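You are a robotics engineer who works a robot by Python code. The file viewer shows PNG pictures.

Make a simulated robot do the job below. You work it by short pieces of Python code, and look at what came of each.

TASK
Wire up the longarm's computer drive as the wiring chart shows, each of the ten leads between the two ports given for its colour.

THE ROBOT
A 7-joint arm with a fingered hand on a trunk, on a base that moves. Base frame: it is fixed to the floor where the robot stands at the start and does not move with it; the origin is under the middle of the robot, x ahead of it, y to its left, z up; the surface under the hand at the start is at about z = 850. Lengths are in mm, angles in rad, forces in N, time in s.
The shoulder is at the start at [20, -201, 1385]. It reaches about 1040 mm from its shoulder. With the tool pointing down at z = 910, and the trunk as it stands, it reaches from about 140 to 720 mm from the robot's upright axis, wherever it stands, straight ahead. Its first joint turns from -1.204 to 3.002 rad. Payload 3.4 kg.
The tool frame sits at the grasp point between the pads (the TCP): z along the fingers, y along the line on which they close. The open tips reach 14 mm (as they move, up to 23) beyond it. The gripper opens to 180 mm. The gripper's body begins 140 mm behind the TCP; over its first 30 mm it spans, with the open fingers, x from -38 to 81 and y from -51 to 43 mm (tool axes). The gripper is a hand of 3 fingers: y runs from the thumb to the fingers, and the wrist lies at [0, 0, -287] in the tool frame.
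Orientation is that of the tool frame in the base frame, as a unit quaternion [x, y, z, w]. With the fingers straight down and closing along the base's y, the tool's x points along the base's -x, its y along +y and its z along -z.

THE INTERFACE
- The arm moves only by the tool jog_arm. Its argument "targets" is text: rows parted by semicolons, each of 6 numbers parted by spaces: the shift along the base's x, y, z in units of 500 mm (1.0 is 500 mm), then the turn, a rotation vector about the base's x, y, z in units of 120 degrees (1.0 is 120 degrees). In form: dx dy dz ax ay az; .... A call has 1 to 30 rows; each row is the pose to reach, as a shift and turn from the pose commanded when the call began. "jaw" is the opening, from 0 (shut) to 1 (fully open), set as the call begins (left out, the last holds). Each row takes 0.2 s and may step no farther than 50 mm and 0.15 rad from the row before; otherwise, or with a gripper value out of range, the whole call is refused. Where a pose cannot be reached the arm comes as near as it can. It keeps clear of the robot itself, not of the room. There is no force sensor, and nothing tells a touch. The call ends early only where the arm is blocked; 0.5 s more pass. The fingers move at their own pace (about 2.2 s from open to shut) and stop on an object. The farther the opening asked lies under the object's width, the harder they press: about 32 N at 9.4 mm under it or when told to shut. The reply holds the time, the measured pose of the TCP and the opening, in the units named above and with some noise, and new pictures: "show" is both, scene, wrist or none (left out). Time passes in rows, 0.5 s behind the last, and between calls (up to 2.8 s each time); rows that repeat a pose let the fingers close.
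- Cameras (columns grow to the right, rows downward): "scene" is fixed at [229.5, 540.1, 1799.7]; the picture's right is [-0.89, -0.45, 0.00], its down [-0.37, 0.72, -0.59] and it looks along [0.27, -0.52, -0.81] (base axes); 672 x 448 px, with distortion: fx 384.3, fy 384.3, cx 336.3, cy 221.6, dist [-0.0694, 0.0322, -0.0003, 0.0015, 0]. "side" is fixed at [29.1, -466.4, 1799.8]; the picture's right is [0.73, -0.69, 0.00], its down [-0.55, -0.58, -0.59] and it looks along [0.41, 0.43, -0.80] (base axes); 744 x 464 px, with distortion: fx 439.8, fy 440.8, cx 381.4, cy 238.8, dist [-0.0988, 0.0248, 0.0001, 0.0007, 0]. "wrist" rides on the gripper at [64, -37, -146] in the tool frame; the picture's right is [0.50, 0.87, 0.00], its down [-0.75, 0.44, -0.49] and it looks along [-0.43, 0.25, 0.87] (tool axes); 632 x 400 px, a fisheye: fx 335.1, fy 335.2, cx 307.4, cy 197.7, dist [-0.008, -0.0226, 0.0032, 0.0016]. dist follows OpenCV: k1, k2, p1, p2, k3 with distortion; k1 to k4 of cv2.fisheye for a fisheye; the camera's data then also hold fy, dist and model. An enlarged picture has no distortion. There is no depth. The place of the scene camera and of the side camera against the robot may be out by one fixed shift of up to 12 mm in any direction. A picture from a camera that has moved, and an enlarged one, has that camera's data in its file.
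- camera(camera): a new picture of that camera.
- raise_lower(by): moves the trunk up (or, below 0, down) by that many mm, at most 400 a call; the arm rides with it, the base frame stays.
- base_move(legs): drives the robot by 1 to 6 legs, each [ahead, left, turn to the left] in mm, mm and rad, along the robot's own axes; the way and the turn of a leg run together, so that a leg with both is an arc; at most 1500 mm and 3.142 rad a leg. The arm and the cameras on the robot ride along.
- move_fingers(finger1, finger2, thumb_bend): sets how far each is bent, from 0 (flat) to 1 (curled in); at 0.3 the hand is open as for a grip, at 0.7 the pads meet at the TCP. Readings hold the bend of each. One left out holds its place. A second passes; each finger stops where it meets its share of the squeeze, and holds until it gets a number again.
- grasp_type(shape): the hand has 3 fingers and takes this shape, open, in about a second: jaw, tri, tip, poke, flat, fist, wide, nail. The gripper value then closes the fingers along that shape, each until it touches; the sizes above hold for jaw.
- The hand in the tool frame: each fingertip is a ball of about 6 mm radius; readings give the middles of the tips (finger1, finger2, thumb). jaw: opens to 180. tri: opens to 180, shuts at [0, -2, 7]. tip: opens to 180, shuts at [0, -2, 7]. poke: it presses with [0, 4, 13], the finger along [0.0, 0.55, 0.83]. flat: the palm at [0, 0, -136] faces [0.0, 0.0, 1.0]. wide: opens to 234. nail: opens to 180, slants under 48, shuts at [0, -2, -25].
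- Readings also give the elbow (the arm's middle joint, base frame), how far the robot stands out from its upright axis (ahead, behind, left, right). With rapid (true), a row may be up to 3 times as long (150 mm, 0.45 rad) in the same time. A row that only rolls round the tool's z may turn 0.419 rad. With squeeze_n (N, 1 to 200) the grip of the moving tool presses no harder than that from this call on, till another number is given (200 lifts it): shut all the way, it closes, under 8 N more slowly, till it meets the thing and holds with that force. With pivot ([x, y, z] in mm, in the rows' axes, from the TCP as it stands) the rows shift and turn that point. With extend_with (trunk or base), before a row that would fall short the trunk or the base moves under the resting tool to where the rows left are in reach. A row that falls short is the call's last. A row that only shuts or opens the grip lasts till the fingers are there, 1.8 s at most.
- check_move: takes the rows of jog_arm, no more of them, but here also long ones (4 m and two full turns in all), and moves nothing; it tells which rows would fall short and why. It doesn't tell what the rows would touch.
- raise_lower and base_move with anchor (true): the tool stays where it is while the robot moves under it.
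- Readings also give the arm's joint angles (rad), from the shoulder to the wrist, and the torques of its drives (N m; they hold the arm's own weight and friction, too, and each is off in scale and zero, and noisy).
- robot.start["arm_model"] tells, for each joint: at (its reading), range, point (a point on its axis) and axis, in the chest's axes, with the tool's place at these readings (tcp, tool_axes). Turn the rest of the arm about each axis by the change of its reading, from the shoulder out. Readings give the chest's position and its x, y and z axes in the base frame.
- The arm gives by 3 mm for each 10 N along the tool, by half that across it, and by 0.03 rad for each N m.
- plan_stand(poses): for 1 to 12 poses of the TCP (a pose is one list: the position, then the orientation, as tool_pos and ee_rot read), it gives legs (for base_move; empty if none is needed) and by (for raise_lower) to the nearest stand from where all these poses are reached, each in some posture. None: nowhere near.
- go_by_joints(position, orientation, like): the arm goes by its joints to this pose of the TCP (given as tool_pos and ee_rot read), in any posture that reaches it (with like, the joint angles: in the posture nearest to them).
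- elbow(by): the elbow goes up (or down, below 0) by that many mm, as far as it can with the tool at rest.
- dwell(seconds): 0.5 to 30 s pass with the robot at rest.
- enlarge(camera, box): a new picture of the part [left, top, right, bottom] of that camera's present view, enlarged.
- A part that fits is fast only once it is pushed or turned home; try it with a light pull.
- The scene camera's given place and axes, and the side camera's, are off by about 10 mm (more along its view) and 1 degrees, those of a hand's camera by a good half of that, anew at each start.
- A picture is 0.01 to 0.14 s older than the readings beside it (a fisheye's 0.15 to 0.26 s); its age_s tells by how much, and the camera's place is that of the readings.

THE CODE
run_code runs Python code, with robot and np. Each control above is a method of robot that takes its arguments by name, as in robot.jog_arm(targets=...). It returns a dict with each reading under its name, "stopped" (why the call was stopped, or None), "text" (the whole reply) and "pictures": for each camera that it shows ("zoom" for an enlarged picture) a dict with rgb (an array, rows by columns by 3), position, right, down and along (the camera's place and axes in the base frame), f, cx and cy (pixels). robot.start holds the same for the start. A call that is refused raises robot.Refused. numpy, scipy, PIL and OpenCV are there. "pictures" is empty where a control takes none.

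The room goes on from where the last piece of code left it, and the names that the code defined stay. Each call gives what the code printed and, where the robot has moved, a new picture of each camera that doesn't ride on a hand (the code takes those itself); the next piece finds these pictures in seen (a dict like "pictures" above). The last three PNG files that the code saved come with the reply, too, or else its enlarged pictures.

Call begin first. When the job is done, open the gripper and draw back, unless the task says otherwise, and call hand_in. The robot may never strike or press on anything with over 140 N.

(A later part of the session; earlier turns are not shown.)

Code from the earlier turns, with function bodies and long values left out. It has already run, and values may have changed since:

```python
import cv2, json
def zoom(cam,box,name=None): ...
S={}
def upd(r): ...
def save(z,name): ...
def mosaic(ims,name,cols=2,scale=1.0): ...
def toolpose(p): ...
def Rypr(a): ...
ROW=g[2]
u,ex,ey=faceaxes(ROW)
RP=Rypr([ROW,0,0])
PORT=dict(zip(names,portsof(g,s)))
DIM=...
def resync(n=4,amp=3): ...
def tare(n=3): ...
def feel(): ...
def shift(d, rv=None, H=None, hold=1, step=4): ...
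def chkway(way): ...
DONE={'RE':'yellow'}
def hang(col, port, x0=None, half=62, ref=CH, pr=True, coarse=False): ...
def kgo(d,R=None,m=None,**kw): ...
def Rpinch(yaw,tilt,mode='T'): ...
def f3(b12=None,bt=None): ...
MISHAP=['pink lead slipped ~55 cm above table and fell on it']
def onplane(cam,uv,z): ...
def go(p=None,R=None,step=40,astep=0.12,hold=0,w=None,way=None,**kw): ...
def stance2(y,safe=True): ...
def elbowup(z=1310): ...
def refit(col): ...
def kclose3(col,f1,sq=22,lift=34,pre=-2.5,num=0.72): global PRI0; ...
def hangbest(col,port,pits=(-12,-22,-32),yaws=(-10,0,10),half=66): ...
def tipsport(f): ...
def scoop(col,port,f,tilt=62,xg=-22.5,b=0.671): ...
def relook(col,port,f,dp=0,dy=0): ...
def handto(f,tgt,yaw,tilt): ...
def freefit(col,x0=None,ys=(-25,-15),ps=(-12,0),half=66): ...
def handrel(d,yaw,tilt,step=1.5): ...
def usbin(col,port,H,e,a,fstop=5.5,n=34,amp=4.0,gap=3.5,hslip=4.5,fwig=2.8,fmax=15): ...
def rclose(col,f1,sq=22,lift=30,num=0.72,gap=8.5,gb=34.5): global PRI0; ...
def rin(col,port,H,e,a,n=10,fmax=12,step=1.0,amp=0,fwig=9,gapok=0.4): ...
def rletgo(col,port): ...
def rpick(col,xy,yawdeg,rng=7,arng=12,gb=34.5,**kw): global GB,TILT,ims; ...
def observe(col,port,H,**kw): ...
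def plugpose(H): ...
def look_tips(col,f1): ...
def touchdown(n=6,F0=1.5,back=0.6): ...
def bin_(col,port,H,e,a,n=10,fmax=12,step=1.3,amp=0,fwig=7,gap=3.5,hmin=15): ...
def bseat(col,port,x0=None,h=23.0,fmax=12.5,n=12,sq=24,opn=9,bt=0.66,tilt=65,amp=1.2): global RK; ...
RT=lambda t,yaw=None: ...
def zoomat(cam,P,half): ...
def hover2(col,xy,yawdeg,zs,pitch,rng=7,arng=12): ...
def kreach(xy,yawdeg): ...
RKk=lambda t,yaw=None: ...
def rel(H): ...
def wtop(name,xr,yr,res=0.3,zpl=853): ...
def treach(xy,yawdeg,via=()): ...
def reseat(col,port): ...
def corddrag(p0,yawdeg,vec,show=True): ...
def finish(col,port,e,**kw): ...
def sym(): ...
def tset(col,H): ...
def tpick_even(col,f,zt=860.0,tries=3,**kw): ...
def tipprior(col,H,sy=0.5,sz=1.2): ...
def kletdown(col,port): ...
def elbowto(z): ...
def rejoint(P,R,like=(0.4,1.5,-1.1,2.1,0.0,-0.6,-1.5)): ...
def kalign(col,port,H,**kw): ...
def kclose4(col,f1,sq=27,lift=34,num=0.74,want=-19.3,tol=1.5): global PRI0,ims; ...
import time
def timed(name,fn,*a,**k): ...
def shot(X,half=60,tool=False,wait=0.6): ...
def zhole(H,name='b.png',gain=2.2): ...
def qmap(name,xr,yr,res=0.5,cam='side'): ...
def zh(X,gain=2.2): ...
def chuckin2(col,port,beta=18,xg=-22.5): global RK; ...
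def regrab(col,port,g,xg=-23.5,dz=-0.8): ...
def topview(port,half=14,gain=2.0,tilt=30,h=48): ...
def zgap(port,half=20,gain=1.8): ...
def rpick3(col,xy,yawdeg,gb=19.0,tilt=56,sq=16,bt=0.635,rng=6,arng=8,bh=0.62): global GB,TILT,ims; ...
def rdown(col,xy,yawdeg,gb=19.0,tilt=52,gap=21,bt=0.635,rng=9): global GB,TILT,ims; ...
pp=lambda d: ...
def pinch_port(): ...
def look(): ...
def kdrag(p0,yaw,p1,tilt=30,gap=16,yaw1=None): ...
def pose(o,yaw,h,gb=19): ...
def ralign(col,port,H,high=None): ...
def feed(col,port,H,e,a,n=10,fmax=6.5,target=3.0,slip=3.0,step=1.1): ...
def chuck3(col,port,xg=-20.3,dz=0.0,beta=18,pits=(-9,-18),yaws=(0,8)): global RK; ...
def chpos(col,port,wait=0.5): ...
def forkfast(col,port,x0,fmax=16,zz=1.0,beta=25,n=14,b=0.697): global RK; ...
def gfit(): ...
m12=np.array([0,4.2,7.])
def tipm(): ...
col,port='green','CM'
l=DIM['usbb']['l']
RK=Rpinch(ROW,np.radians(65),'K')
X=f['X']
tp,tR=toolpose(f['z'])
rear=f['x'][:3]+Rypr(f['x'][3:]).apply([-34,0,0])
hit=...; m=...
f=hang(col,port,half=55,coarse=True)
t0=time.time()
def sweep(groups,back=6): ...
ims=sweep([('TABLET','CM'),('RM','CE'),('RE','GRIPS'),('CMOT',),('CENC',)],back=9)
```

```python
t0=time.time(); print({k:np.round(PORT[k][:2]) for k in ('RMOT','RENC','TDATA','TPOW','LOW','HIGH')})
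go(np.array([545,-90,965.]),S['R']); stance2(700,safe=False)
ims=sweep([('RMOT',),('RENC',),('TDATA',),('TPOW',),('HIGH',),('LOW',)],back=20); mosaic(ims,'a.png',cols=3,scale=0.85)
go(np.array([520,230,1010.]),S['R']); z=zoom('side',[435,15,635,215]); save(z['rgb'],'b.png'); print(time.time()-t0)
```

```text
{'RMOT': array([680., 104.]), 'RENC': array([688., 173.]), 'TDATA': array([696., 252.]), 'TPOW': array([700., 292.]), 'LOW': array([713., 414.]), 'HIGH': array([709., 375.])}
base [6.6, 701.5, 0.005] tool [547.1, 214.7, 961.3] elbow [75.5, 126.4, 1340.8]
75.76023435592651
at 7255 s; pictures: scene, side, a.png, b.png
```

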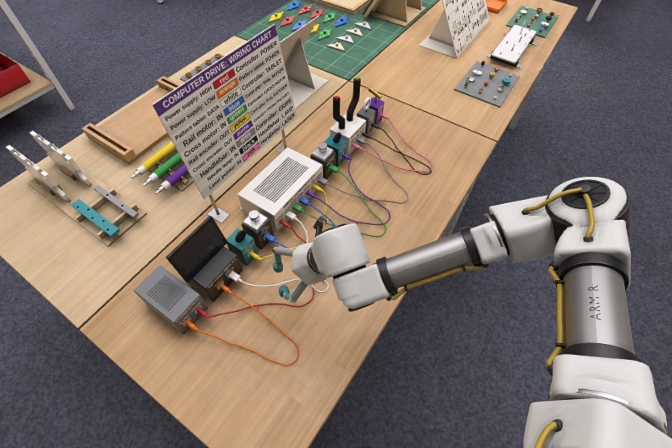

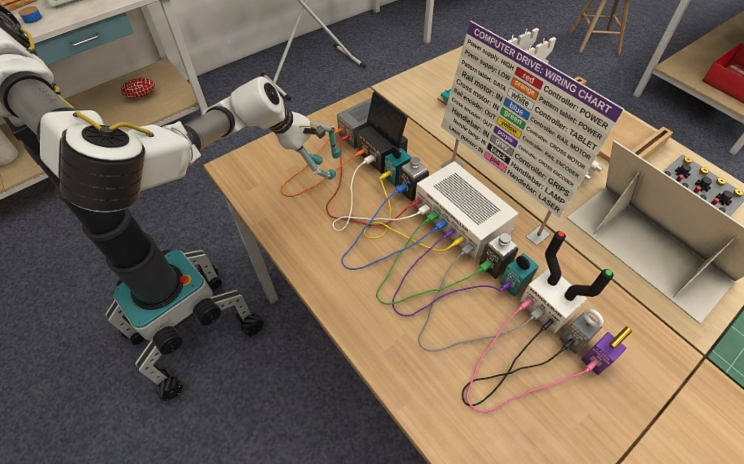

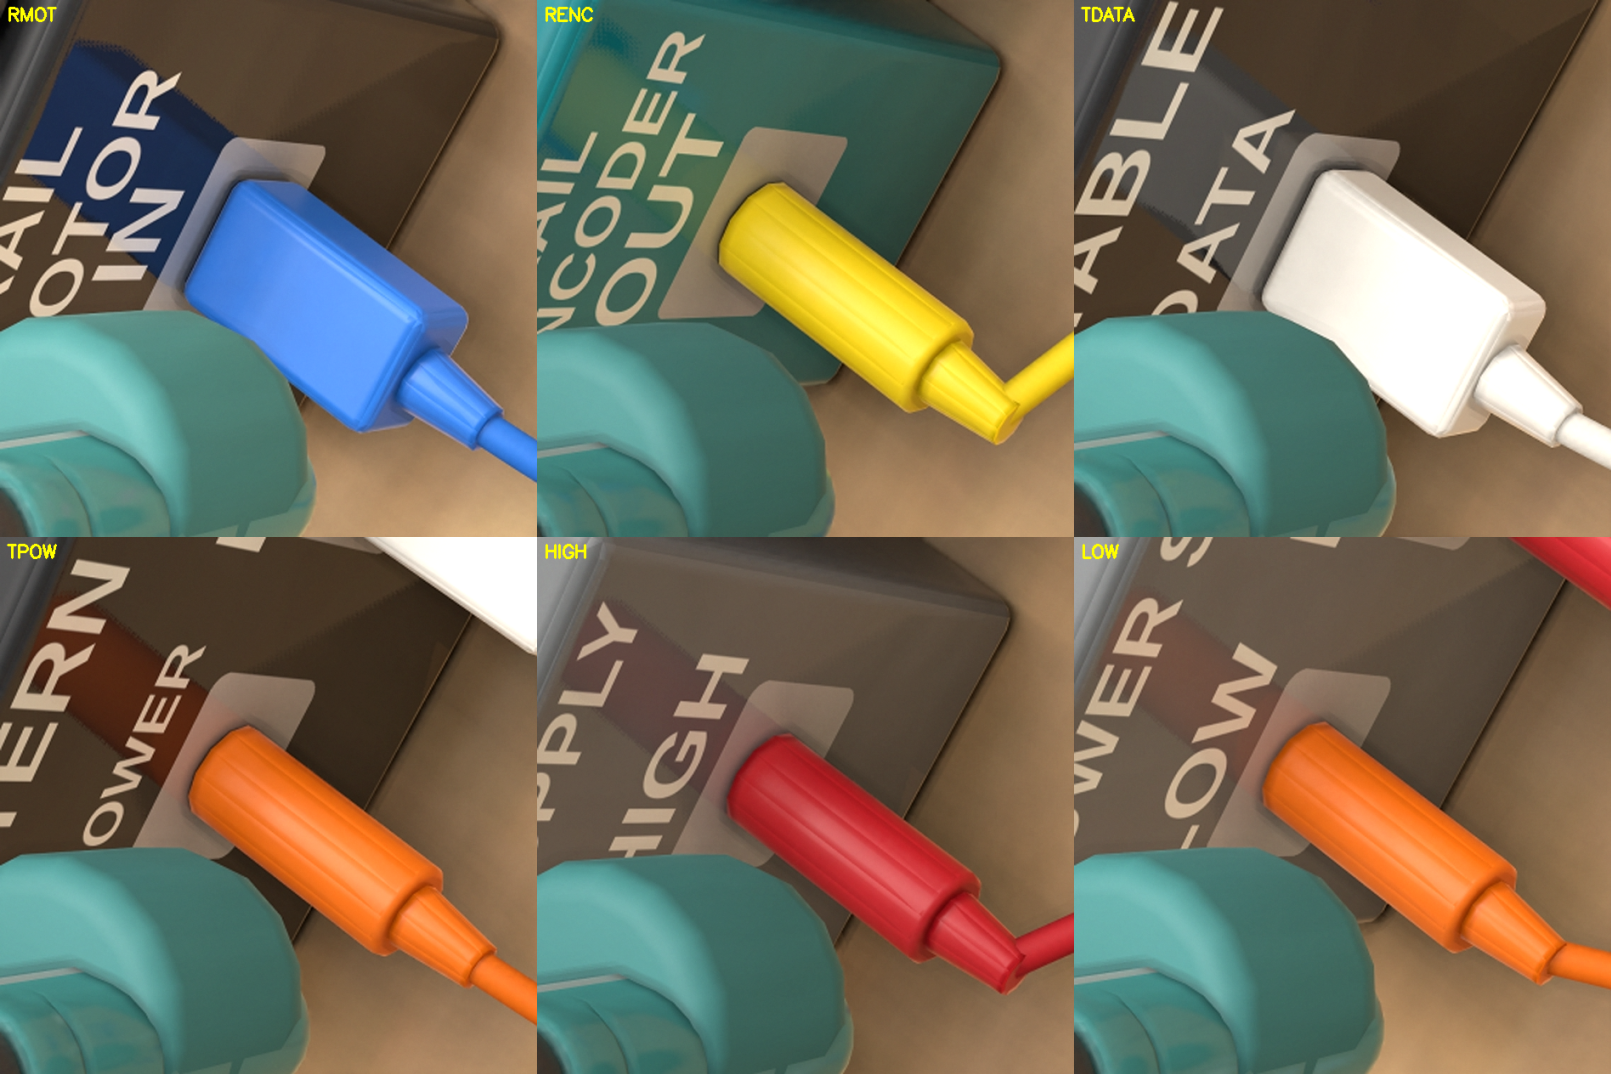

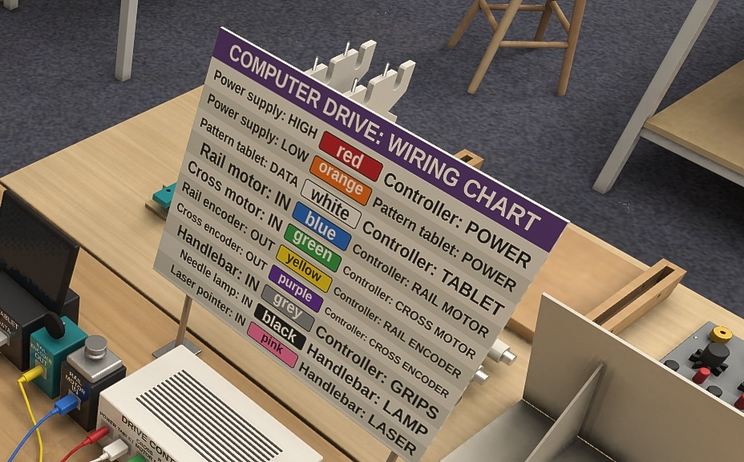

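```python
P=np.array([450,230,1110.]); t=chkway([(P,S['R'])]); print(t)
if t.startswith('every'): go(P,S['R'],step=25,hold=1)
r=upd(robot.grasp_type(shape='jaw')); r=upd(robot.jog_arm(targets='0 0 0 0 0 0; 0 0 0 0 0 0',jaw=1.0)); r=upd(robot.dwell(seconds=2))
print(r['tool_pos'],r['fingertips'],r['stopped']); print(MISHAP)
z=zoom('side',[270,85,650,425]); save(z['rgb'],'a.png')
```

```text
every row is in reach
[449.7, 230.1, 1109.2] [[84.3, 47.9, 7.1], [-83.0, 48.4, 7.3], [0.3, -95.8, 9.0]] None
['pink lead slipped ~55 cm above table and fell on it', 'red plug fell out of POWER mouth ~4 cm', 'yellow B missed RENC, fell 4 cm', 'green plug rolled out of pinch on the table twice (no fall)', 'wrist bumped the table front edge once (arm blocked; force unknown) after a move fell short unnoticed', 'open fingertips pressed on the table once (~45 N) from a too-low viewing pose', 'white plug slipped at TABLET mouth and fell ~3 cm to table', 'a finger levered the seated green plug out ~2 mm; reseated', 'white plug dropped ~2 cm from pinch onto table', 'second white plug fell ~5 cm onto the table when the fingers crossed', 'second white plug fell ~3 cm again', 'orange plug slipped out of the pinch while being lifted and fell 30-50 cm back on the table', 'orange plug tipped out of the grip a second time at ~53 cm and fell back on the table', 'orange plug dropped ~4 cm from the mouth of LOW (my slip check opened the fingers)', 'orange plug squeezed out at the mouth of LOW, fell ~4 cm', 'blue plug rolled out of the pinch in front of the rail motor, fell ~4-8 cm', 'black plug fell 4 cm from LAMP mouth', 'finger levered grey IN out ~2mm', 'finger pushed grey IN sideways ~18 N (wrong target)', 'green CM levered out ~1 mm by finger during blue insertion']
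at 7260 s; pictures: scene, side, a.png
```

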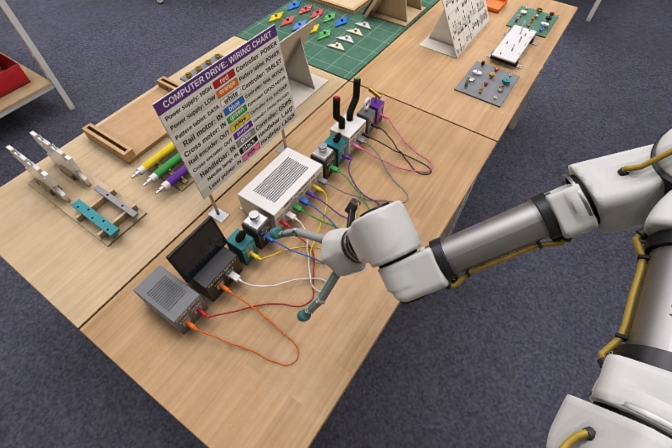

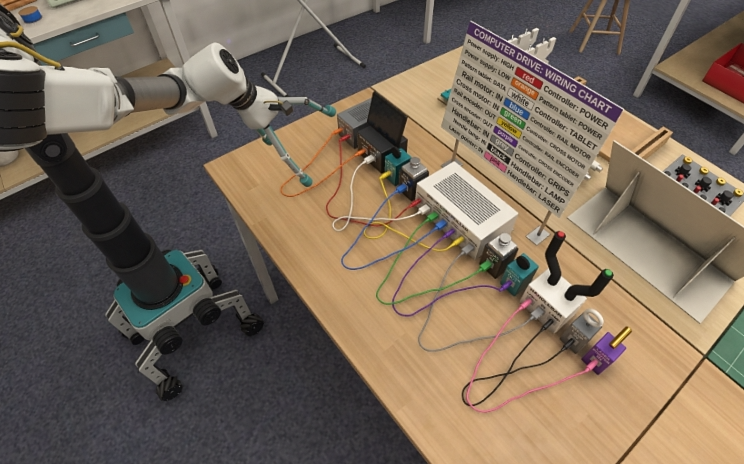

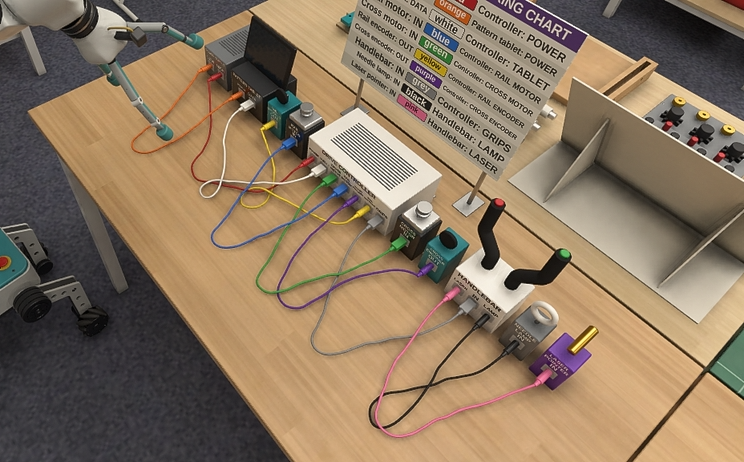

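Request:
hand_in()

```text
Handed in.
```

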